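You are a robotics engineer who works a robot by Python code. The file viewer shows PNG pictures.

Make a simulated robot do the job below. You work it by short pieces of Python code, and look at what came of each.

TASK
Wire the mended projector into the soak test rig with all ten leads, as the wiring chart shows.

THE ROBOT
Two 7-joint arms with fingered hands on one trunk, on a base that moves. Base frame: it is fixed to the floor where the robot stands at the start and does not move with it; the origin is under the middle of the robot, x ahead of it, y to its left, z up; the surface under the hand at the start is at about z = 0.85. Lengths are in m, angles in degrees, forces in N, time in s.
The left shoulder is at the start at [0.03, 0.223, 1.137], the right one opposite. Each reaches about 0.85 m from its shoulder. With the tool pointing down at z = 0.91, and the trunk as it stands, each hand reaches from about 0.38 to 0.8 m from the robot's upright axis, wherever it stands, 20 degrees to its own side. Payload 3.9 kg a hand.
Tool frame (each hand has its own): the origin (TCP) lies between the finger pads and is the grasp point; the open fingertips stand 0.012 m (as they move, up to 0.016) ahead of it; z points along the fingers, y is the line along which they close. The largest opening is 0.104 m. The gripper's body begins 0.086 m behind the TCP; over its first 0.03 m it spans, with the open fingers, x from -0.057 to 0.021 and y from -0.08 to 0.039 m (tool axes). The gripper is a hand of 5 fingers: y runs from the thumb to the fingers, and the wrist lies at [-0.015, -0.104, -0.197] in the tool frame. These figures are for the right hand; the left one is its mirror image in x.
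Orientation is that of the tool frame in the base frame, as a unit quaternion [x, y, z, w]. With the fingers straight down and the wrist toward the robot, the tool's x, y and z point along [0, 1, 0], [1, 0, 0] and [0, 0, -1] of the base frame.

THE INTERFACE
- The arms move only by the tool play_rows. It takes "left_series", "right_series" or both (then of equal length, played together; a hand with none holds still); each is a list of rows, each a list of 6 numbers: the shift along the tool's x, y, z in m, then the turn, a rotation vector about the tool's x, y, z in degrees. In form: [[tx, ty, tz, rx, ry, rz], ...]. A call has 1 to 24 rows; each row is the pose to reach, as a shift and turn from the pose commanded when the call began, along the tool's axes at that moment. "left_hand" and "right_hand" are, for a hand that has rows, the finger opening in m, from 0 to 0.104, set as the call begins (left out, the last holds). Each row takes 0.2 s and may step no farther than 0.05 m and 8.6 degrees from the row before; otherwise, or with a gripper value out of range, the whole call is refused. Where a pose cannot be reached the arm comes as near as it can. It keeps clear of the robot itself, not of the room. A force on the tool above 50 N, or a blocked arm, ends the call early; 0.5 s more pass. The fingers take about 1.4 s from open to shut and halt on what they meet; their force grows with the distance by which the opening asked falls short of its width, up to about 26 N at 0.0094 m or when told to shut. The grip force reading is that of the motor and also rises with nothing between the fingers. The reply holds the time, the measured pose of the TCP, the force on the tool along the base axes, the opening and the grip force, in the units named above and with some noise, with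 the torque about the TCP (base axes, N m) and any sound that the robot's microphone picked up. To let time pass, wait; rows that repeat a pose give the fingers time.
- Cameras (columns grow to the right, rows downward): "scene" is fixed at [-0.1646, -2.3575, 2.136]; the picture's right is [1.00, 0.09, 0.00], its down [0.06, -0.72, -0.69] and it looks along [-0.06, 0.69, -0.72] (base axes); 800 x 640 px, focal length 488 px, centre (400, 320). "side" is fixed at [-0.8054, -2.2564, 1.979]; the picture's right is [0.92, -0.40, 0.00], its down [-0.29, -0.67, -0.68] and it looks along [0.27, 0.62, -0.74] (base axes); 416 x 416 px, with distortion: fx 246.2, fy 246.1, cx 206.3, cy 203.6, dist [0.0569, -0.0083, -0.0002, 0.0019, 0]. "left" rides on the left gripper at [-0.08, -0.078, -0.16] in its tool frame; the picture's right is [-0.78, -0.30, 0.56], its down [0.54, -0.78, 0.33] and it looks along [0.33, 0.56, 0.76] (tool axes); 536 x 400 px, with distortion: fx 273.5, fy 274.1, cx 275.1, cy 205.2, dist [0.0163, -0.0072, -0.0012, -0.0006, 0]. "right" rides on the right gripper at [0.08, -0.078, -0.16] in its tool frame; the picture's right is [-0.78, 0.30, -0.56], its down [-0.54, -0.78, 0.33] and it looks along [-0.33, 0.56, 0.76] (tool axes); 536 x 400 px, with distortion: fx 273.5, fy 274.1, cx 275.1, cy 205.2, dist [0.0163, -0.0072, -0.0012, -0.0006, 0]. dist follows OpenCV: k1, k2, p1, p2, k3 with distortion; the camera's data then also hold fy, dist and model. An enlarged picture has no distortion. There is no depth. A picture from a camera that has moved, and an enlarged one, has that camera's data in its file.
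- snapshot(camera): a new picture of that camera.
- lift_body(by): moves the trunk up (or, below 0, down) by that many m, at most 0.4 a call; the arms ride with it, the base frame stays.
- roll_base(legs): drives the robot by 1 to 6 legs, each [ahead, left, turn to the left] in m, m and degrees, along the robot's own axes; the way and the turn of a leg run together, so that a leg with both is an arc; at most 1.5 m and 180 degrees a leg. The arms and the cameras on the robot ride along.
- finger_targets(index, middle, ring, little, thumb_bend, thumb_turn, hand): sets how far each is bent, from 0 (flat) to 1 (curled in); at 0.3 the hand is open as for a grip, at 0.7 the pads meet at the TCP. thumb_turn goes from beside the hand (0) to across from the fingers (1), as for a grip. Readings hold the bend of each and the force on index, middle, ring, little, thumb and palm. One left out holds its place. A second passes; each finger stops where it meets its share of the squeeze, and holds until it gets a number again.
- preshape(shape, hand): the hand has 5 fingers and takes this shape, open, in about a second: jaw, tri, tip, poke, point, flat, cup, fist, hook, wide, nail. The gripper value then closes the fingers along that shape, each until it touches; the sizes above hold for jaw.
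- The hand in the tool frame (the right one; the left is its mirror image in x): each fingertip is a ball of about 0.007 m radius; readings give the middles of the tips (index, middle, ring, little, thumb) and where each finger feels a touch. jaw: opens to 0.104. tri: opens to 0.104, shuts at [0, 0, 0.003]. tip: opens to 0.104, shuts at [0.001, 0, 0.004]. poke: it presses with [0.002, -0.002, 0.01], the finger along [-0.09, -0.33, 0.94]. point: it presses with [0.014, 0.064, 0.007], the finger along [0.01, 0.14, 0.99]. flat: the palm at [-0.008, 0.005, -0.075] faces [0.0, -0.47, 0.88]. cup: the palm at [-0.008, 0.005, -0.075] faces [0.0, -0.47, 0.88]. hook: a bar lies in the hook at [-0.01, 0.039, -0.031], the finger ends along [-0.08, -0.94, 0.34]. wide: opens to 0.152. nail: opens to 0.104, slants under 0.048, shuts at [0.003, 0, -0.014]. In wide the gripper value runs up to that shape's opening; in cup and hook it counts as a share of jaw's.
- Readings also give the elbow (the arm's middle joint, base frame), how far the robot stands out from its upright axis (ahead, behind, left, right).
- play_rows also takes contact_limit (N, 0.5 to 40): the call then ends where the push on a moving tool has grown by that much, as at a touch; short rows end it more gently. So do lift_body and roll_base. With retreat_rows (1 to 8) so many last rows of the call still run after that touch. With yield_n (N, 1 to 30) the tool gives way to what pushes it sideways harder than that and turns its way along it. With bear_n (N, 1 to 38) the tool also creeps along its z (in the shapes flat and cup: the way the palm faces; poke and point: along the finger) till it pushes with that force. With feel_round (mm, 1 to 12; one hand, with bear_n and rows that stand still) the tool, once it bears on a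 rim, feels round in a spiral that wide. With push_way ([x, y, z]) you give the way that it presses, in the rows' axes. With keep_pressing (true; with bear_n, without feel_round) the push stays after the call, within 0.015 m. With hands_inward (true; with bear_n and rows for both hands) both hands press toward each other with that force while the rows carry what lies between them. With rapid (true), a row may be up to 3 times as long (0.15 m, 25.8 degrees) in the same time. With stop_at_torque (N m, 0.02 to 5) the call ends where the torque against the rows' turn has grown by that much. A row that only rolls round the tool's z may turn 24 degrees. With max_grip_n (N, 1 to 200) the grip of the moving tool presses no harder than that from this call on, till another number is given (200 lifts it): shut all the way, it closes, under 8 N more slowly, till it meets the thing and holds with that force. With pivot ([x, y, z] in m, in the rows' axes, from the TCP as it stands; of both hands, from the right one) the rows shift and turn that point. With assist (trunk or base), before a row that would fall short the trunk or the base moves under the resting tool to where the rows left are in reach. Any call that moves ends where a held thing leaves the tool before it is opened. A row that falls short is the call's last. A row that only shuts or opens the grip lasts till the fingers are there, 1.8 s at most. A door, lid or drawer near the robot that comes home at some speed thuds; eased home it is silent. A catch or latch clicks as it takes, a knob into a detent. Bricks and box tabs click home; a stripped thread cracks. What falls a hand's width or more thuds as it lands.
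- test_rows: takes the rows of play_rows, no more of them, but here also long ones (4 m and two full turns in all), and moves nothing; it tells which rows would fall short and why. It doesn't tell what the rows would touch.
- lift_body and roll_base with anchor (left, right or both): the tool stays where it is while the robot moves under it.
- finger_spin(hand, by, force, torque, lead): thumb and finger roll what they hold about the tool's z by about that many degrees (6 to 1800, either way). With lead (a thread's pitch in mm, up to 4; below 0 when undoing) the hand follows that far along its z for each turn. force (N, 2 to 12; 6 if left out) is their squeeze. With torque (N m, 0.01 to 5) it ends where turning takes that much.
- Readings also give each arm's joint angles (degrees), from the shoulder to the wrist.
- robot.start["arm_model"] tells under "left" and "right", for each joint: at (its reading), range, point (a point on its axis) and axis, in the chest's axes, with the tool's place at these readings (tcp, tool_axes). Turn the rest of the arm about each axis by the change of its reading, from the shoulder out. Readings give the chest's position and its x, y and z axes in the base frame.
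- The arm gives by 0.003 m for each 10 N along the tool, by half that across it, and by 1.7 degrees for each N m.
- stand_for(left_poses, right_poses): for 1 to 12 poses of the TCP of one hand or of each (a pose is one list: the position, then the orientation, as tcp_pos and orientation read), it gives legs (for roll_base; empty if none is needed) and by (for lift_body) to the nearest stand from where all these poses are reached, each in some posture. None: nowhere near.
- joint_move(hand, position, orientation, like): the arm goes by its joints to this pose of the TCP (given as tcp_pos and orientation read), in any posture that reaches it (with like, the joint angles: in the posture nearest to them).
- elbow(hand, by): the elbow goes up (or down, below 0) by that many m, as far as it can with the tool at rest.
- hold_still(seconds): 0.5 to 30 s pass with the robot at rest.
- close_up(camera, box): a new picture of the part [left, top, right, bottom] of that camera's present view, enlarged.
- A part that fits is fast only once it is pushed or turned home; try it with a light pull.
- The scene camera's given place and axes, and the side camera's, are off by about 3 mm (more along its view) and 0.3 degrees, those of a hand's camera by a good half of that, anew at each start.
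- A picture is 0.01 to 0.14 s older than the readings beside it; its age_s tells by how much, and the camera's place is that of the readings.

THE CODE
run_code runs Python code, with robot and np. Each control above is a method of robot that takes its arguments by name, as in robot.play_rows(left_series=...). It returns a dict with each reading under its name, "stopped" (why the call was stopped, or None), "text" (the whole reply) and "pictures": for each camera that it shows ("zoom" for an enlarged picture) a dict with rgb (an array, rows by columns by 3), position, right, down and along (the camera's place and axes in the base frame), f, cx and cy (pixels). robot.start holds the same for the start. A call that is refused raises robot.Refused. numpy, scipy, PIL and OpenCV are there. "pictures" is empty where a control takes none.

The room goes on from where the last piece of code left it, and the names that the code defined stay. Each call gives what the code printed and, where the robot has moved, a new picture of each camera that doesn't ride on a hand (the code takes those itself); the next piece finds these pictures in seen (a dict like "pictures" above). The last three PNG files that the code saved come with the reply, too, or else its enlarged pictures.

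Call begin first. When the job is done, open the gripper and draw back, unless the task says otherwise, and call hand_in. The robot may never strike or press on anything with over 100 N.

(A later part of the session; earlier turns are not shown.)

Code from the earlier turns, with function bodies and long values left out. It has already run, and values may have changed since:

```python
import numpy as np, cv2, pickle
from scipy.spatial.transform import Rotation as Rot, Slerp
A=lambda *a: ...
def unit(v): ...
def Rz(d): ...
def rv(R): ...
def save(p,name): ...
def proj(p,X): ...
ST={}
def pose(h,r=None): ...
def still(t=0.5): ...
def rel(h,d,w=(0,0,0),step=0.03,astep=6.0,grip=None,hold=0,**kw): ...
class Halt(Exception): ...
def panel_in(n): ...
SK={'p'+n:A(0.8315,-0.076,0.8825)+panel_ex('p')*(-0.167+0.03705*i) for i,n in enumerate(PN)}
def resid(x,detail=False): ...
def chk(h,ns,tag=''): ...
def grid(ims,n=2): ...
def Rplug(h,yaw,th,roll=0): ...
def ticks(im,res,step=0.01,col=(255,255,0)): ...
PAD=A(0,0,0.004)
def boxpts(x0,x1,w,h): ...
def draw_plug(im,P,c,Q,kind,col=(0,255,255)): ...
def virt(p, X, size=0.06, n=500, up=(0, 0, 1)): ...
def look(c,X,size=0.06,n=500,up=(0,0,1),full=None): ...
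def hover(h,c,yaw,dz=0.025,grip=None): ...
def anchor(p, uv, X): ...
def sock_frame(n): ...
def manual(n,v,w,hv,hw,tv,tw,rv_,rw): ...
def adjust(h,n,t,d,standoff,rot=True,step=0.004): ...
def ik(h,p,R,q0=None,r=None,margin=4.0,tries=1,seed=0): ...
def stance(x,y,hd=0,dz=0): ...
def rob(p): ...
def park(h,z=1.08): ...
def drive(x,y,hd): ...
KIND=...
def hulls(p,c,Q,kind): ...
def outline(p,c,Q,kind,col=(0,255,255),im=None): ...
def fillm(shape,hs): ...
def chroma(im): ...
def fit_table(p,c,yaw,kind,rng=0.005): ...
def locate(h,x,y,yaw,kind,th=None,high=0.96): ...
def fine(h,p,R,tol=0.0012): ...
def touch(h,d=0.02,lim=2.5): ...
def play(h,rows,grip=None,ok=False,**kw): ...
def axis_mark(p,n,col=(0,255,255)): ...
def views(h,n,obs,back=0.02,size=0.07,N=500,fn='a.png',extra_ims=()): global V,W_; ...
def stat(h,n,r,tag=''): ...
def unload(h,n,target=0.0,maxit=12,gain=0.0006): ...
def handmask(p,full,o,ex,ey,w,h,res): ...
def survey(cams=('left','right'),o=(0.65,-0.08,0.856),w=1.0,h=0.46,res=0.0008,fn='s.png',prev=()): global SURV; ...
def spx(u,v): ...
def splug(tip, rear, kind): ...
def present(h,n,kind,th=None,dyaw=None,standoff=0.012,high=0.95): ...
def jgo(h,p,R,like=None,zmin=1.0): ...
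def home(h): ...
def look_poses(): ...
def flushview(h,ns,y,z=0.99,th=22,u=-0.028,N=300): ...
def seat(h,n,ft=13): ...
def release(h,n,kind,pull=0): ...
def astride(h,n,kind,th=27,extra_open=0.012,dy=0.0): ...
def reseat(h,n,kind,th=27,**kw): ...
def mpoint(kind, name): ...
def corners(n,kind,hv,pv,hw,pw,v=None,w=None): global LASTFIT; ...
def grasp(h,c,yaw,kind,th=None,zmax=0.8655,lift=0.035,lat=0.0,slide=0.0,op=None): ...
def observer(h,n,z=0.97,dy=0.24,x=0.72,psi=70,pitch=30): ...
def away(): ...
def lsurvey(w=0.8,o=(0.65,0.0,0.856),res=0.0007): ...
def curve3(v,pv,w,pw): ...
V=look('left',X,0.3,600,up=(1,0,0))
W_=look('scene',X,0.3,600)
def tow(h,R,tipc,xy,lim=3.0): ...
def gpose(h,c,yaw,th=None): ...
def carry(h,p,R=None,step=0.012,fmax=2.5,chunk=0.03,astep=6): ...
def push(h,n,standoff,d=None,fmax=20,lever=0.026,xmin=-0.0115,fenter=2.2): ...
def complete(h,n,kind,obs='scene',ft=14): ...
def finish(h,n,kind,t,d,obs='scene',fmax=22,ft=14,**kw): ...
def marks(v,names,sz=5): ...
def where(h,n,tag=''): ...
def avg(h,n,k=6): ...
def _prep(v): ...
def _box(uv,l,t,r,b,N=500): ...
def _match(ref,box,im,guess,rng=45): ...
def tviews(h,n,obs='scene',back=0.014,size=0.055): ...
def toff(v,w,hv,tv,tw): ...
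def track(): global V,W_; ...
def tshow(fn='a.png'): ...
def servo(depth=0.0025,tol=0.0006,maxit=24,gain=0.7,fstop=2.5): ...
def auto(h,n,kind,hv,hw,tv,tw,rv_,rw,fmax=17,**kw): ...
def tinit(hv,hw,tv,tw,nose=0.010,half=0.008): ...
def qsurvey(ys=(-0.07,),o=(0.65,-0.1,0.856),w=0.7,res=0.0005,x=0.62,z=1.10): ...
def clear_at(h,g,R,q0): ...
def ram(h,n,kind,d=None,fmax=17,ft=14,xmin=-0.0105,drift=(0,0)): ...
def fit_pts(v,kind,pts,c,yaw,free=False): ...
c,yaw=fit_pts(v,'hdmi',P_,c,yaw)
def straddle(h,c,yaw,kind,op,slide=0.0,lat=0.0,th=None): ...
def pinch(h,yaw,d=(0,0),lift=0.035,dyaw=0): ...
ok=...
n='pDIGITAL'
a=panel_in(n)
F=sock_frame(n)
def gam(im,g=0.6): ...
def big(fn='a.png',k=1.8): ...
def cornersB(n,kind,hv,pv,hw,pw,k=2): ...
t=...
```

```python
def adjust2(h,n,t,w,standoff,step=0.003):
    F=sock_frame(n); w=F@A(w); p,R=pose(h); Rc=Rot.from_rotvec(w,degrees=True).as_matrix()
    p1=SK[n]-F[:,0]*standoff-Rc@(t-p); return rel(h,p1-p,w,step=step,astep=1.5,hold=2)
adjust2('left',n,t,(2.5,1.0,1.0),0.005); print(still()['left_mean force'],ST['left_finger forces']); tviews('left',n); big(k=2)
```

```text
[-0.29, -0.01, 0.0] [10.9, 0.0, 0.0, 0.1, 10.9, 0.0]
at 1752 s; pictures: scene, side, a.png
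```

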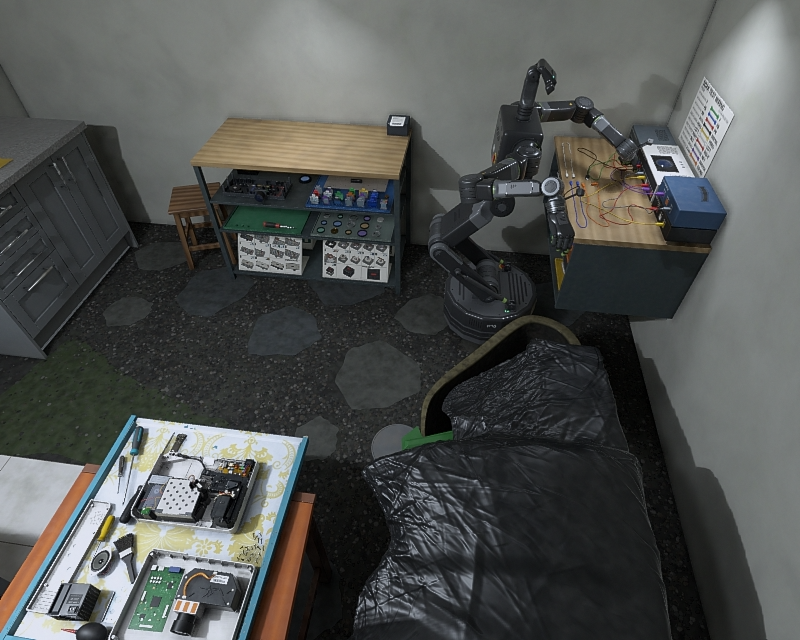

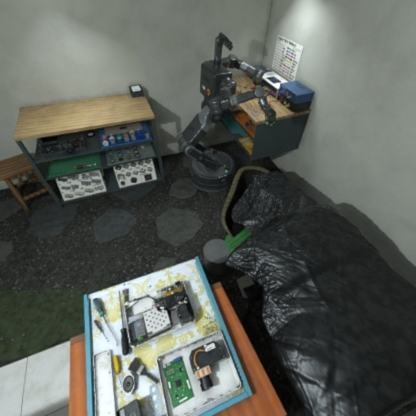

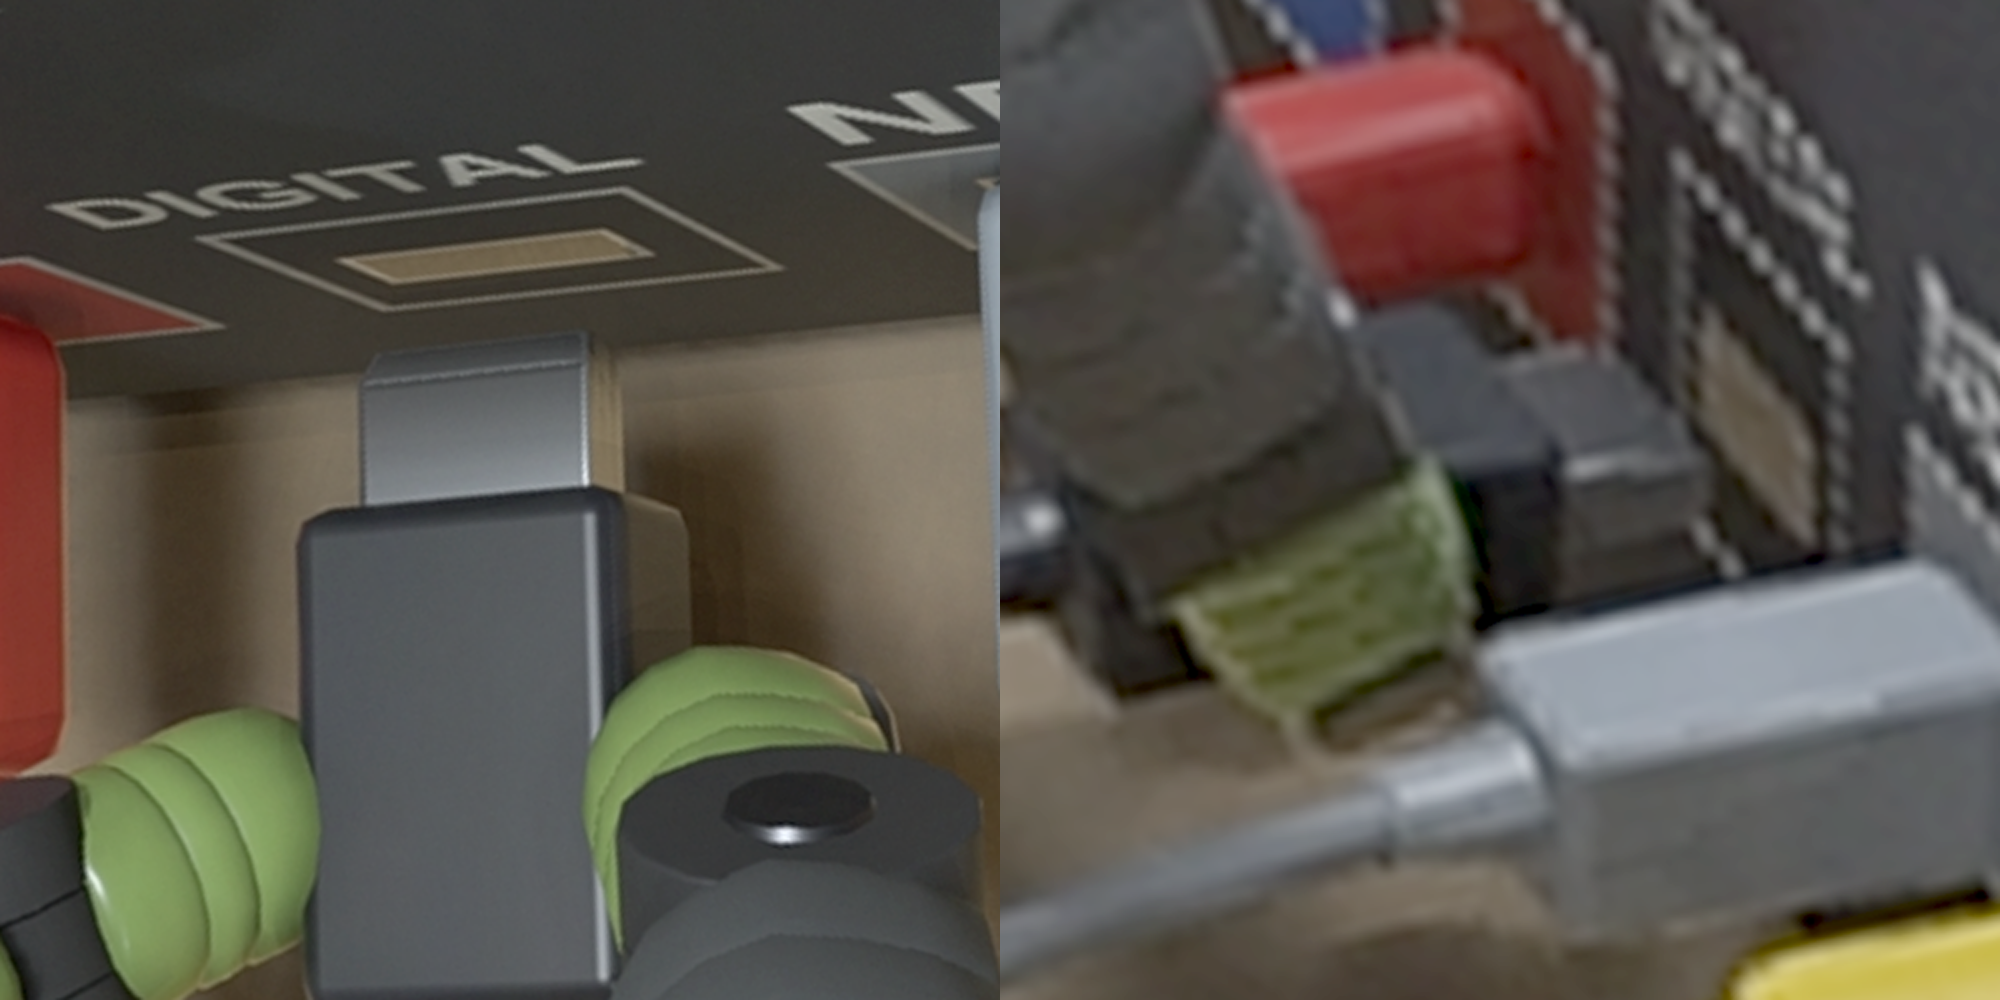

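```python
def autoflat(n,kind,hv,pv,hw,pw,k=2,**kw):
    t,d,roll=cornersB(n,kind,hv,pv,hw,pw,k); hv_=(hv[0]/k,hv[1]/k); hw_=(hw[0]/k-500,hw[1]/k)
    tv=proj(anchor(V,hv_,SK[n]),t); tw=proj(anchor(W_,hw_,SK[n]),t); save(grid(LASTFIT),'b.png')
    print(tinit(hv_,hw_,tv,tw,nose=KIND[kind][3],half=KIND[kind][1]/2+0.003)*1000)
    return servo(**kw),d
res,d=autoflat(n,'hdmi',(496,256.5),dict(NLT=(362,382),NRT=(586,362),FLT=(303,522),FRT=(615,492),BLT=(308,995),FRB=(688,510)),
  (1759,427),dict(NLT=(1592,352),NRT=(1678,460),NRB=(1682,520),FLT=(1462,305),FRT=(1555,455),BRB=(1118,697)),depth=0.0025,fstop=3.0)
```

```text
tip offset mm [-5.2  -0.14  0.64] roll -0.6 pitch up 2.2 yaw -0.5 res 0.71
[-5.1968 -0.141   0.6379]
  mv [ 1.7  0.1 -0.4] off [-3.06 -0.31 -0.37] F [ 0.2 -0.2 -0.3] (0.94, 0.99, 0.71) 0.1
  mv [1.6 0.2 0.2] off [-1.86  0.24  0.14] F [-0.  0.  0.] (0.88, 0.96, 0.8) 0.05
  mv [ 1.2 -0.1 -0.1] off [-0.47 -0.34  0.41] F [0.2 0.1 0. ] (0.71, 0.94, 0.79) 0.13
  mv [ 1.2  0.2 -0.2] off [0.85 0.03 0.23] F [-0.8 -0.1 -0.2] (0.62, 0.93, 0.84) 0.19
  mv [1. 0. 0.] off [0.98 0.2  0.12] F [-1.  0.  0.] (0.61, 0.92, 0.82) 0.21
  mv [1. 0. 0.] off [ 2.65 -2.26  1.2 ] F [-2.5  0.8 -0. ] (0.46, 0.56, 0.69) 0.6
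in
at 1759 s; pictures: scene, side, b.png, a.png
```

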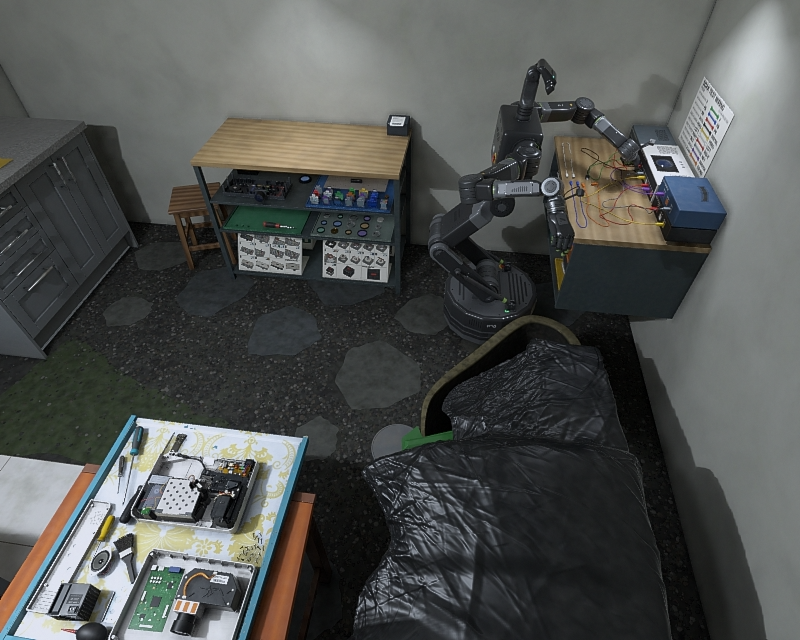

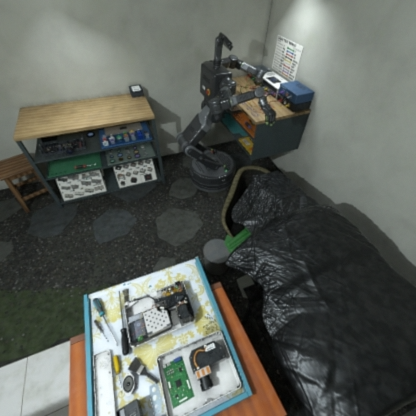

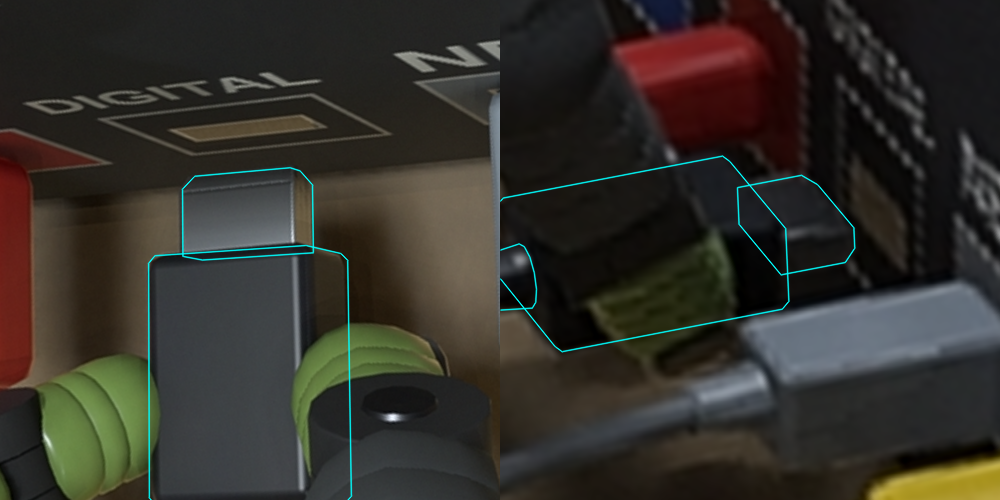

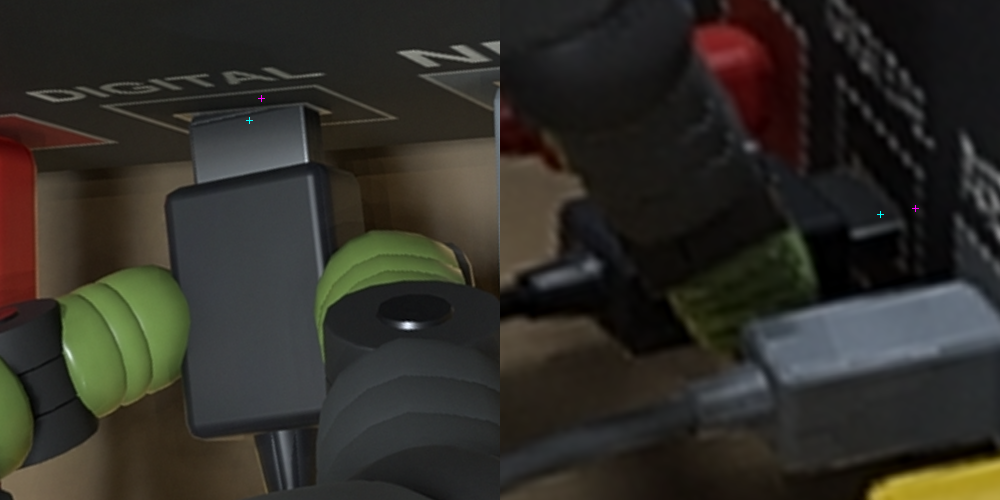

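```python
r=rel('left',F@A(0.0,0.002,0.0),step=0.001,hold=2,ok=True); stat('left',n,r)
r=rel('left',F@A(0.0015,0.0003,0.0),step=0.001,hold=2,ok=True); stat('left',n,r)
views('left',n,'scene',0.014,0.055); big(k=1.5)
```

```text
[-25.8  -0.3   7.8] F [-2.3 -0.5  0.1] grip 14.3 0.0161
    [-24.6   1.2   8.2] F [-3.4  0.1  0.2] grip 24.1 0.0158
at 1762 s; pictures: scene, side, a.png
```

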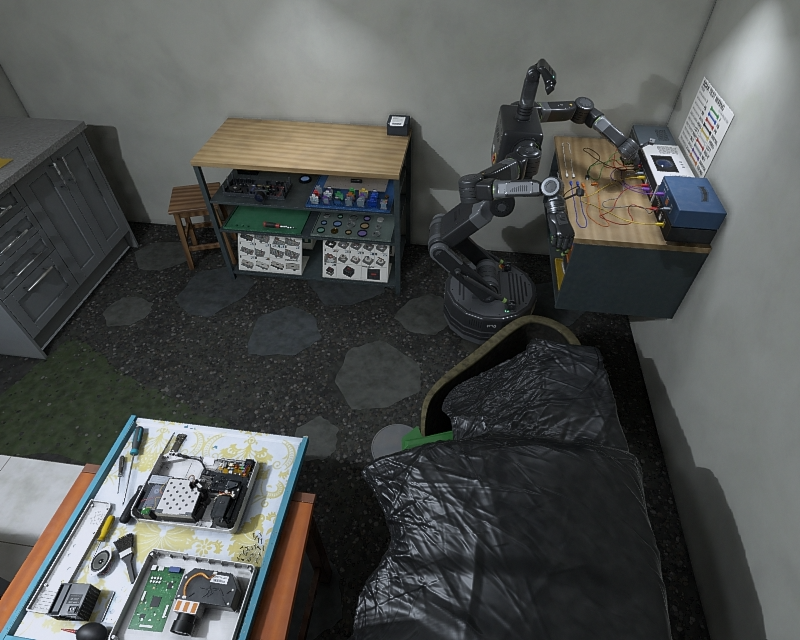

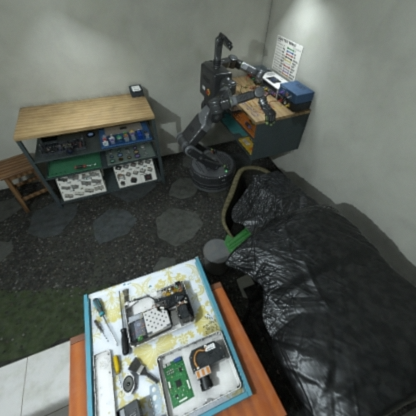

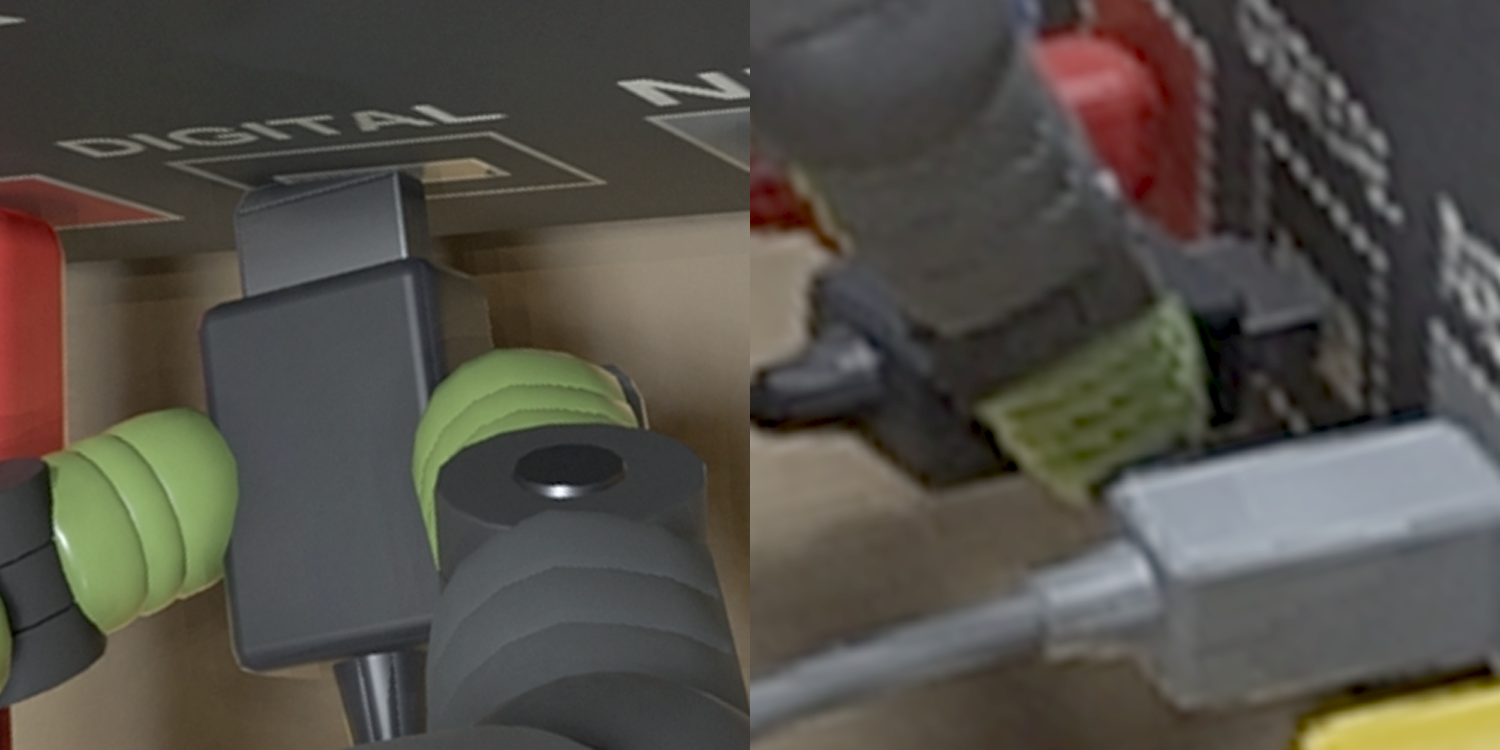

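```python
r=still(); print(r['text'])
v=look('left',SK[n]-a*0.02+F[:,1]*0.015,0.09,700,up=a); 
rel('left',F@A(-0.012,0,0.001),step=0.002,hold=2); r=still(); print(r['left_mean force'],r['left_finger forces'])
v2=look('left',SK[n]-a*0.02+F[:,1]*0.015,0.09,700,up=a); save(grid([gam(v['rgb'],0.75),gam(v2['rgb'],0.75)]),'a.png')
```

```text
clock: 1762.6
left_tcp_pos: [0.8074, -0.0178, 0.891]
left_orientation: [0.012, 0.963, 0.023, 0.267]
left_force: [-3.4, 0.4, 0.0]
left_mean force: [-3.11, 0.76, -0.1]
left_torque: [0.0, 0.02, 0.0]
left_finger_gap: 0.0156
left_gripper_force: 25.6
left_shape: tip
left_bend: [0.64, 1.0, 1.0, 1.0, 0.65, 1.0]
left_finger forces: [24.9, 0.1, 0.1, 0.0, 24.0, 0.1]
left_fingertips: [[-0.0006, 0.0146, 0.0034], [0.0077, -0.0016, -0.0591], [0.0256, -0.0041, -0.0657], [0.0371, -0.0052, -0.0711], [-0.0024, -0.0132, 0.003]]
left_touch: [[-0.0003, 0.0119, 0.0029], -, -, -, [-0.0015, -0.0083, 0.0028]]
left_joint angles: [90.9, 23.3, -104.6, 74.0, -134.3, 92.2, -24.2]
left_elbow: [0.4906, 0.0845, 1.1253]
right_tcp_pos: [0.2767, -0.9294, 1.0498]
right_orientation: [0.984, 0.173, 0.008, 0.044]
right_force: [0.7, 1.4, 0.4]
right_mean force: [0.41, 0.03, -0.28]
right_torque: [0.0, 0.0, 0.0]
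right_finger_gap: 0.0202
right_gripper_force: 0.1
right_shape: tip
right_bend: [0.62, 0.93, 0.95, 0.96, 0.63, 1.0]
right_finger forces: [0.0, 0.0, 0.1, 0.0, 0.1, 0.1]
right_fingertips: [[-0.0005, 0.017, 0.004], [-0.0078, -0.0034, -0.0465], [-0.0252, -0.0072, -0.055], [-0.0362, -0.0075, -0.0626], [0.0002, -0.0176, 0.0031]]
right_joint angles: [93.8, 137.8, -71.9, 117.9, -113.7, 78.7, -130.1]
right_elbow: [-0.0444, -0.7065, 1.1507]
trunk travel left (down, up): [-0.262, 0.129]
robot x, y, heading: [0.1592, -0.2487, 0.2]
stands out: [0.664, 0.389, 0.409, 0.722]
chest position: [0.1442, -0.2509, 1.1482]
chest axes: [[0.9982, 0.0, -0.0599], [0.0001, 1.0, 0.0015], [0.0599, -0.0015, 0.9982]]
stops so far: 1
[0.11, -0.15, -0.06] [10.4, 0.0, 0.0, 0.0, 10.4, 0.0]
at 1765 s; pictures: scene, side, a.png
```

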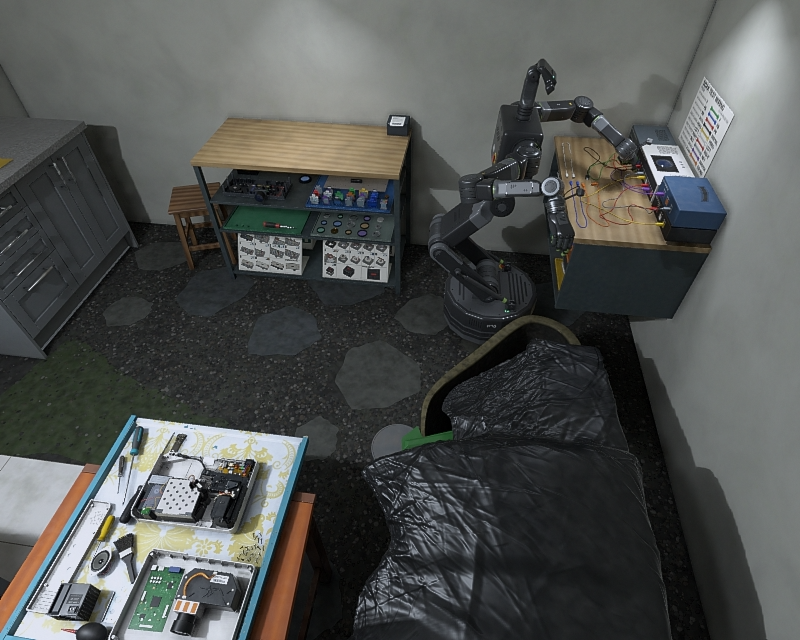

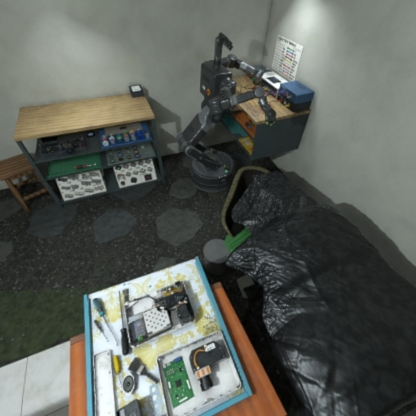

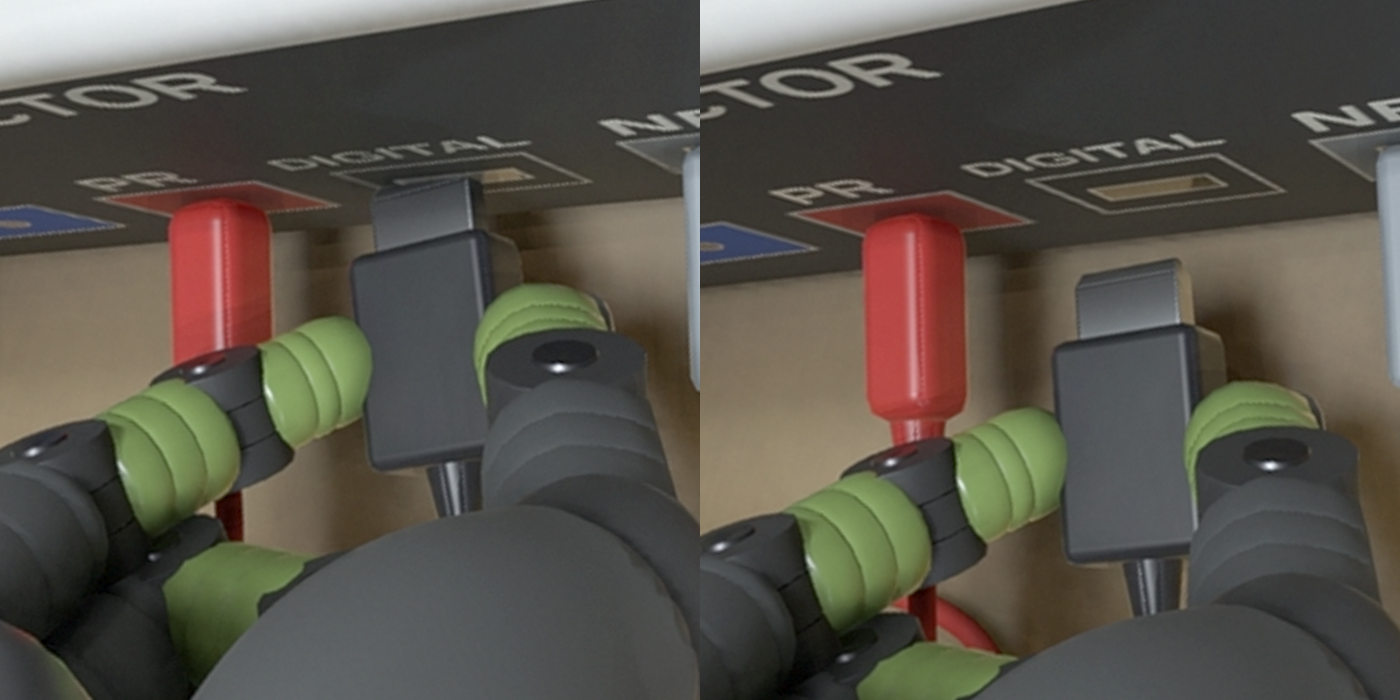

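```python
print(ST['left_touch'],ST['left_fingertips'])
cam=A(-0.1646,-2.3575,2.136); pr,Rr=pose('right'); print(pr)
best=[]
for sgn in(1,-1):
  for pp in([0.28,-0.93,1.05],[0.35,-0.9,1.1],[0.3,-0.85,1.05]):
    pp=A(pp); xa=unit(cam-pp)*sgn; za=unit(A(0,0,-1)-xa*(A(0,0,-1)@xa)); R=np.stack([xa,np.cross(za,xa),za],1)
    e,q=ik('right',pp,R); print(sgn,pp,round(e,1),np.round(q),np.round(np.linalg.norm(rv(R@Rr.T))))
```

```text
[[-0.0009, 0.0117, 0.0041], None, None, None, [-0.0006, -0.009, 0.003]] [[-0.0005, 0.0152, 0.0045], [0.0079, -0.0023, -0.06], [0.0256, -0.0041, -0.0657], [0.0373, -0.0048, -0.071], [-0.0007, -0.0139, 0.0034]]
[ 0.2772 -0.9295  1.0497]
1 [ 0.28 -0.93  1.05] 0.0 [ 22. 122. -41.  99. -88. 111.  17.] 128.0
1 [ 0.35 -0.9   1.1 ] 0.0 [ -8. 140. -29.  90. -62. 100.  11.] 130.0
1 [ 0.3  -0.85  1.05] 0.0 [ 16. 125. -32. 111. -76. 111.  30.] 128.0
-1 [ 0.28 -0.93  1.05] 19.1 [  70.  143.  -73.  125. -119.   51. -168.] 62.0
-1 [ 0.35 -0.9   1.1 ] 0.0 [  60.  139.  -56.  122. -104.   55. -168.] 59.0
-1 [ 0.3  -0.85  1.05] 5.6 [  82.  143.  -69.  138. -115.   65. -168.] 61.0
at 1765 s; pictures: none, as the robot has not moved
```

```python
rel('left',F@A(0.004,-0.002,-0.001),step=0.001,hold=3); tviews('left',n,back=0.012,size=0.045); big(k=2)
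```

```text
at 1767 s; pictures: scene, side, a.png
```

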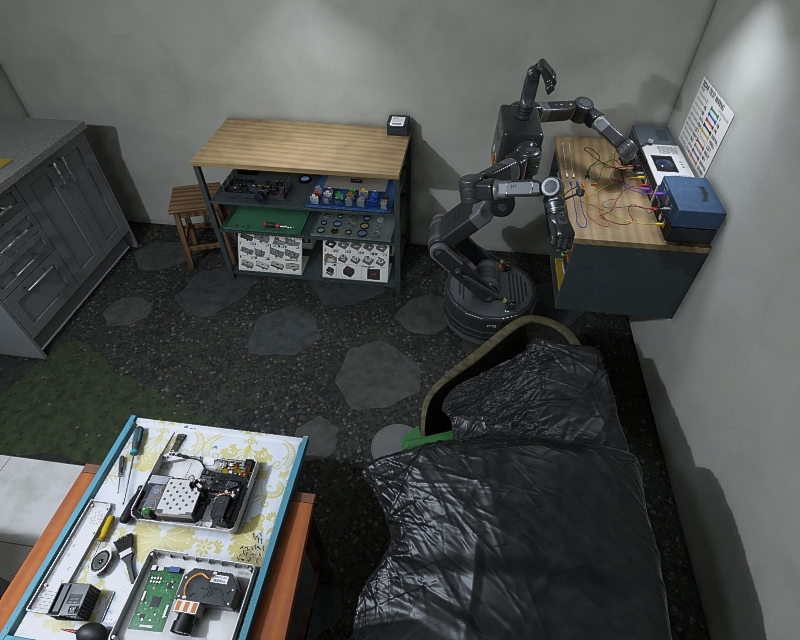

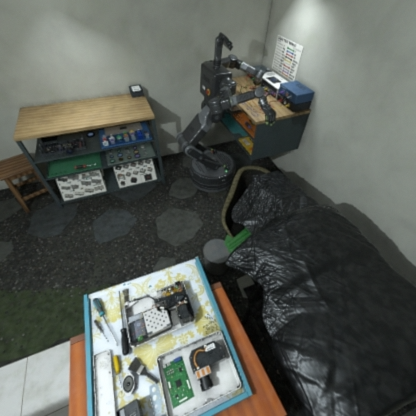

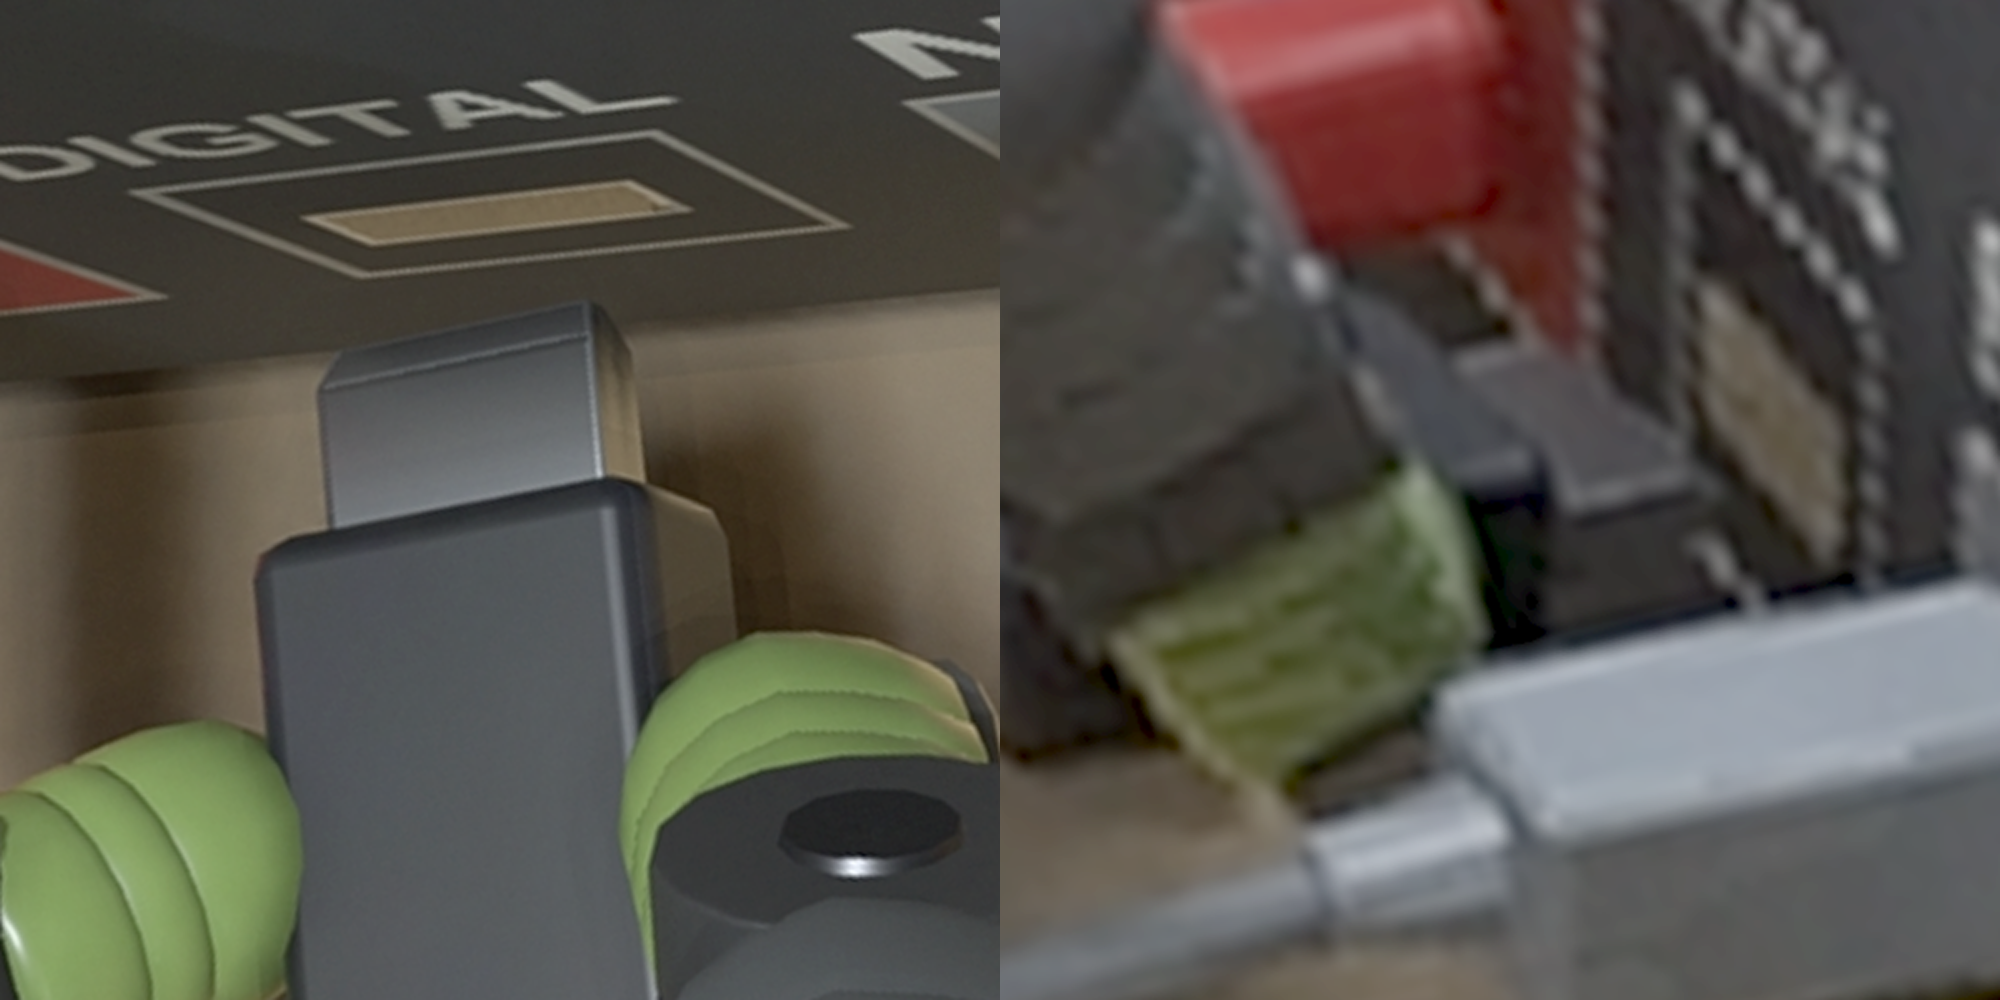

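```python
KIND['hdmi']=(0.0272,0.020,0.0105,0.009,0.0138,0.005)
t,d,roll=cornersB(n,'hdmi',(498,213),dict(NLT=(319,391),NRT=(587,333),NRB=(634,355),FLT=(262,556),FRT=(634,482),FRB=(722,515)),
  (1771,424),dict(NLT=(1545,345),NRT=(1688,485),FRT=(1545,480),BRB=(1010,755)))
save(grid(LASTFIT),'b.png')
```

```text
tip offset mm [-5.26  2.14 -1.85] roll 0.5 pitch up -3.0 yaw 5.6 res 0.69
at 1767 s; pictures: b.png
```

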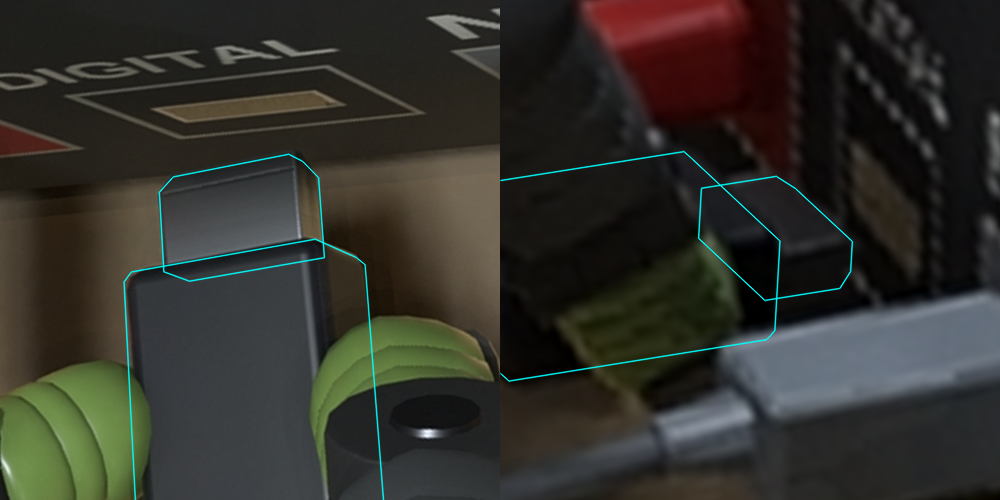

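```python
adjust2('left',n,t,(0,-4.0,-5.0),0.0045); tviews('left',n,back=0.012,size=0.045); big(k=2)
```

```text
at 1768 s; pictures: scene, side, a.png
```

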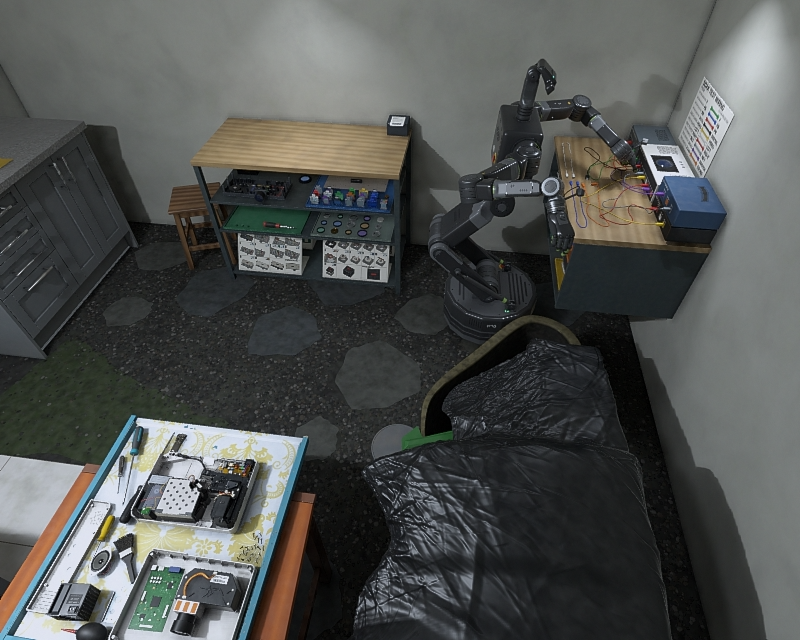

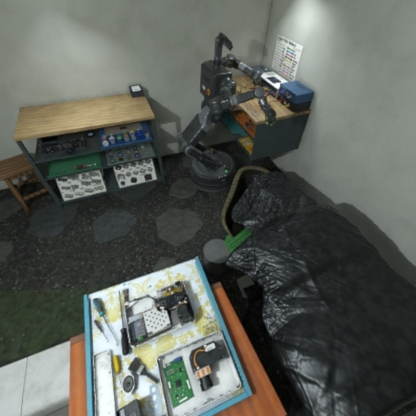

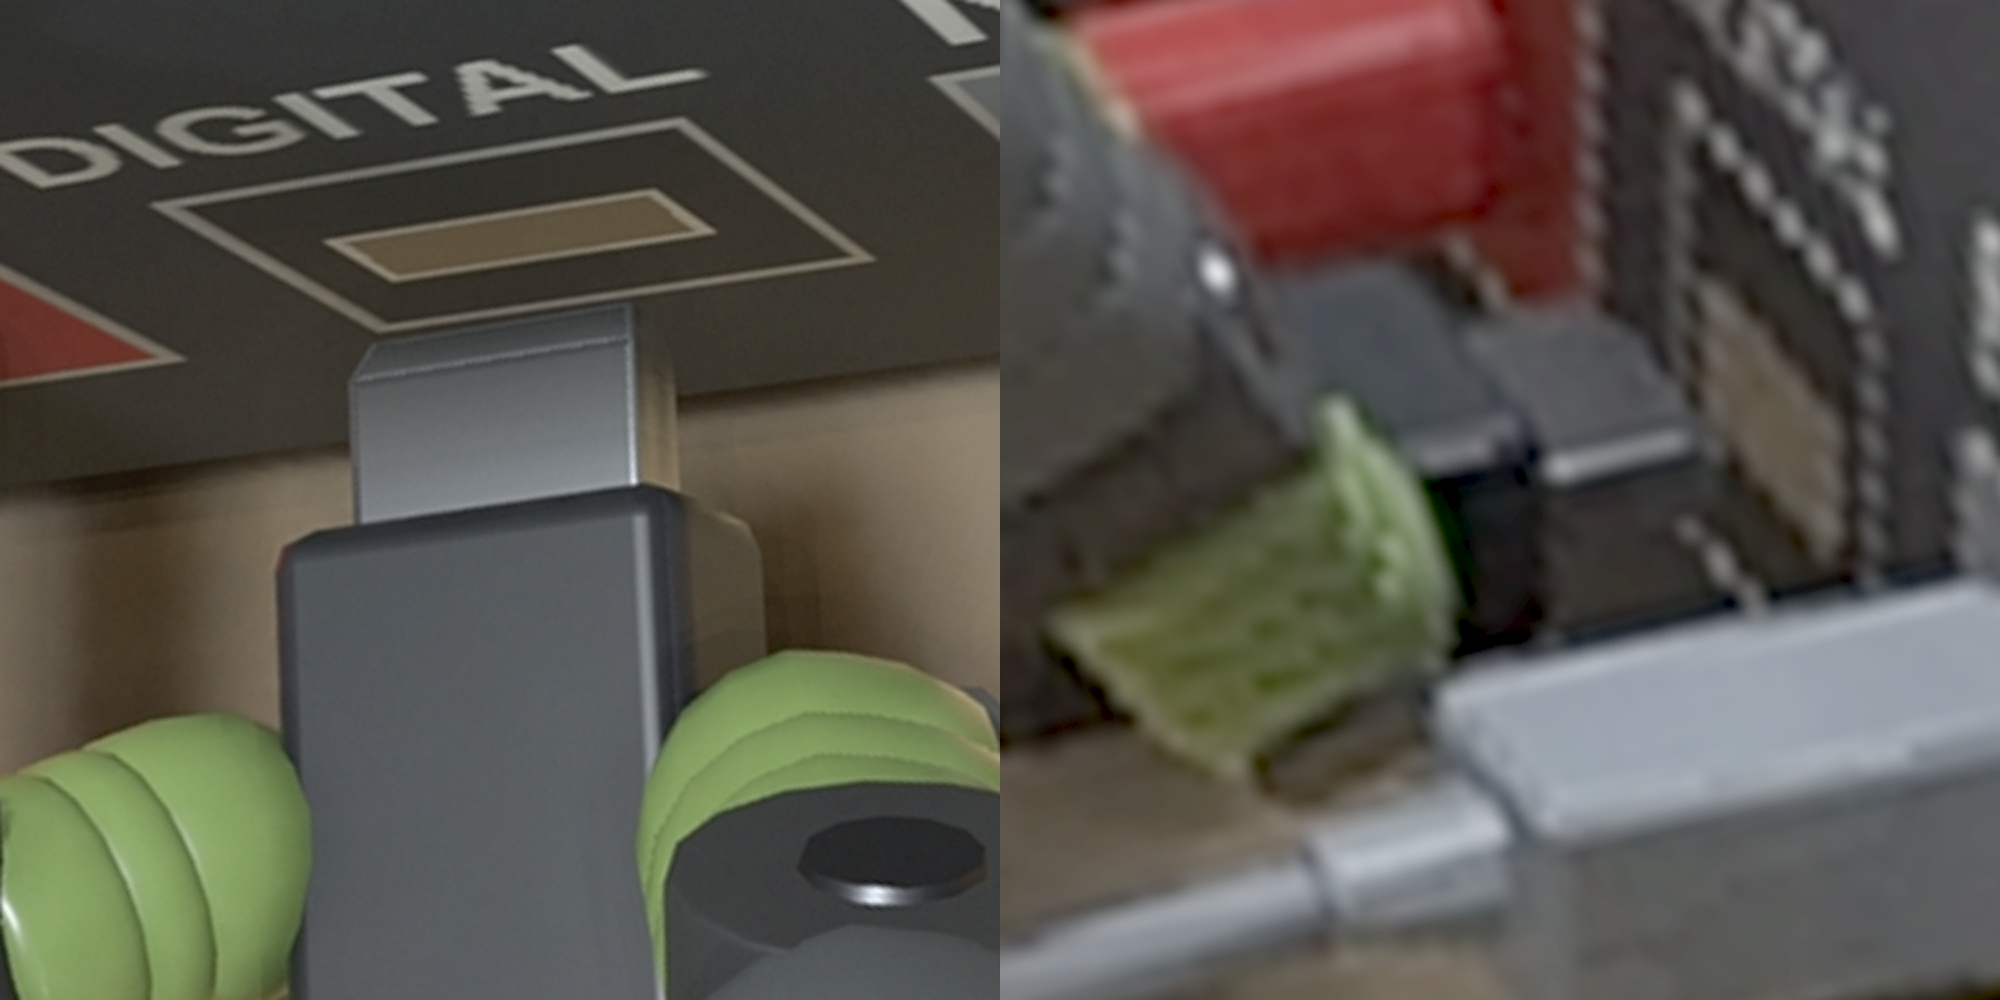

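```python
res,d=autoflat(n,'hdmi',(522,236),dict(NLT=(352,382),NRT=(630,338),NRB=(677,368),FLT=(284,550),FRT=(672,492),FRB=(760,530)),
  (1770,421),dict(NLT=(1600,312),NRT=(1690,432),FLT=(1412,262),FRT=(1535,440)),depth=0.0003,fstop=1.5); big(k=2)
```

```text
tip offset mm [-4.86 -0.49  1.42] roll -0.8 pitch up 3.2 yaw -1.2 res 0.82
[-4.862  -0.4906  1.4174]
  mv [ 1.5  0.3 -1. ] off [-2.94  0.04  1.03] F [-0.  0. -0.] (0.94, 0.85, 0.8) 0.03
  mv [ 0.6 -0.  -0.7] off [-2.43  0.28 -0.34] F [ 0.1  0.4 -0.3] (0.91, 0.84, 0.77) 0.01
  mv [ 1.2 -0.1  0.2] off [-1.39 -0.95  0.1 ] F [-0.3  0.1 -0.3] (0.83, 0.81, 0.64) 0.28
  mv [ 0.   0.7 -0.1] off [-0.62 -0.45  0.43] F [-0.1 -0.1 -0.3] (0.75, 0.79, 0.76) 0.36
  mv [ 0.   0.3 -0.3] off [-1.35  0.53 -0.63] F [-0.5 -0.4 -0.2] (0.88, 0.81, 0.79) 0.22
  mv [ 0.  -0.4  0.4] off [-1.34  0.54 -0.63] F [-0.3  0.6 -0.1] (0.89, 0.81, 0.79) 0.22
  mv [ 0.  -0.4  0.4] off [-1.68 -0.42  0.22] F [-0.2 -0.  -0.1] (0.86, 0.82, 0.78) 0.24
  mv [ 1.2  0.2 -0.1] off [-0.08 -0.11  0.42] F [-0.1 -0.   0. ] (0.78, 0.81, 0.83) 0.27
  mv [ 1.2  0.1 -0.2] off [0.74 0.29 0.42] F [-1.1  0.   0.3] (0.71, 0.73, 0.8) 0.35
in
at 1778 s; pictures: scene, side, b.png, a.png
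```

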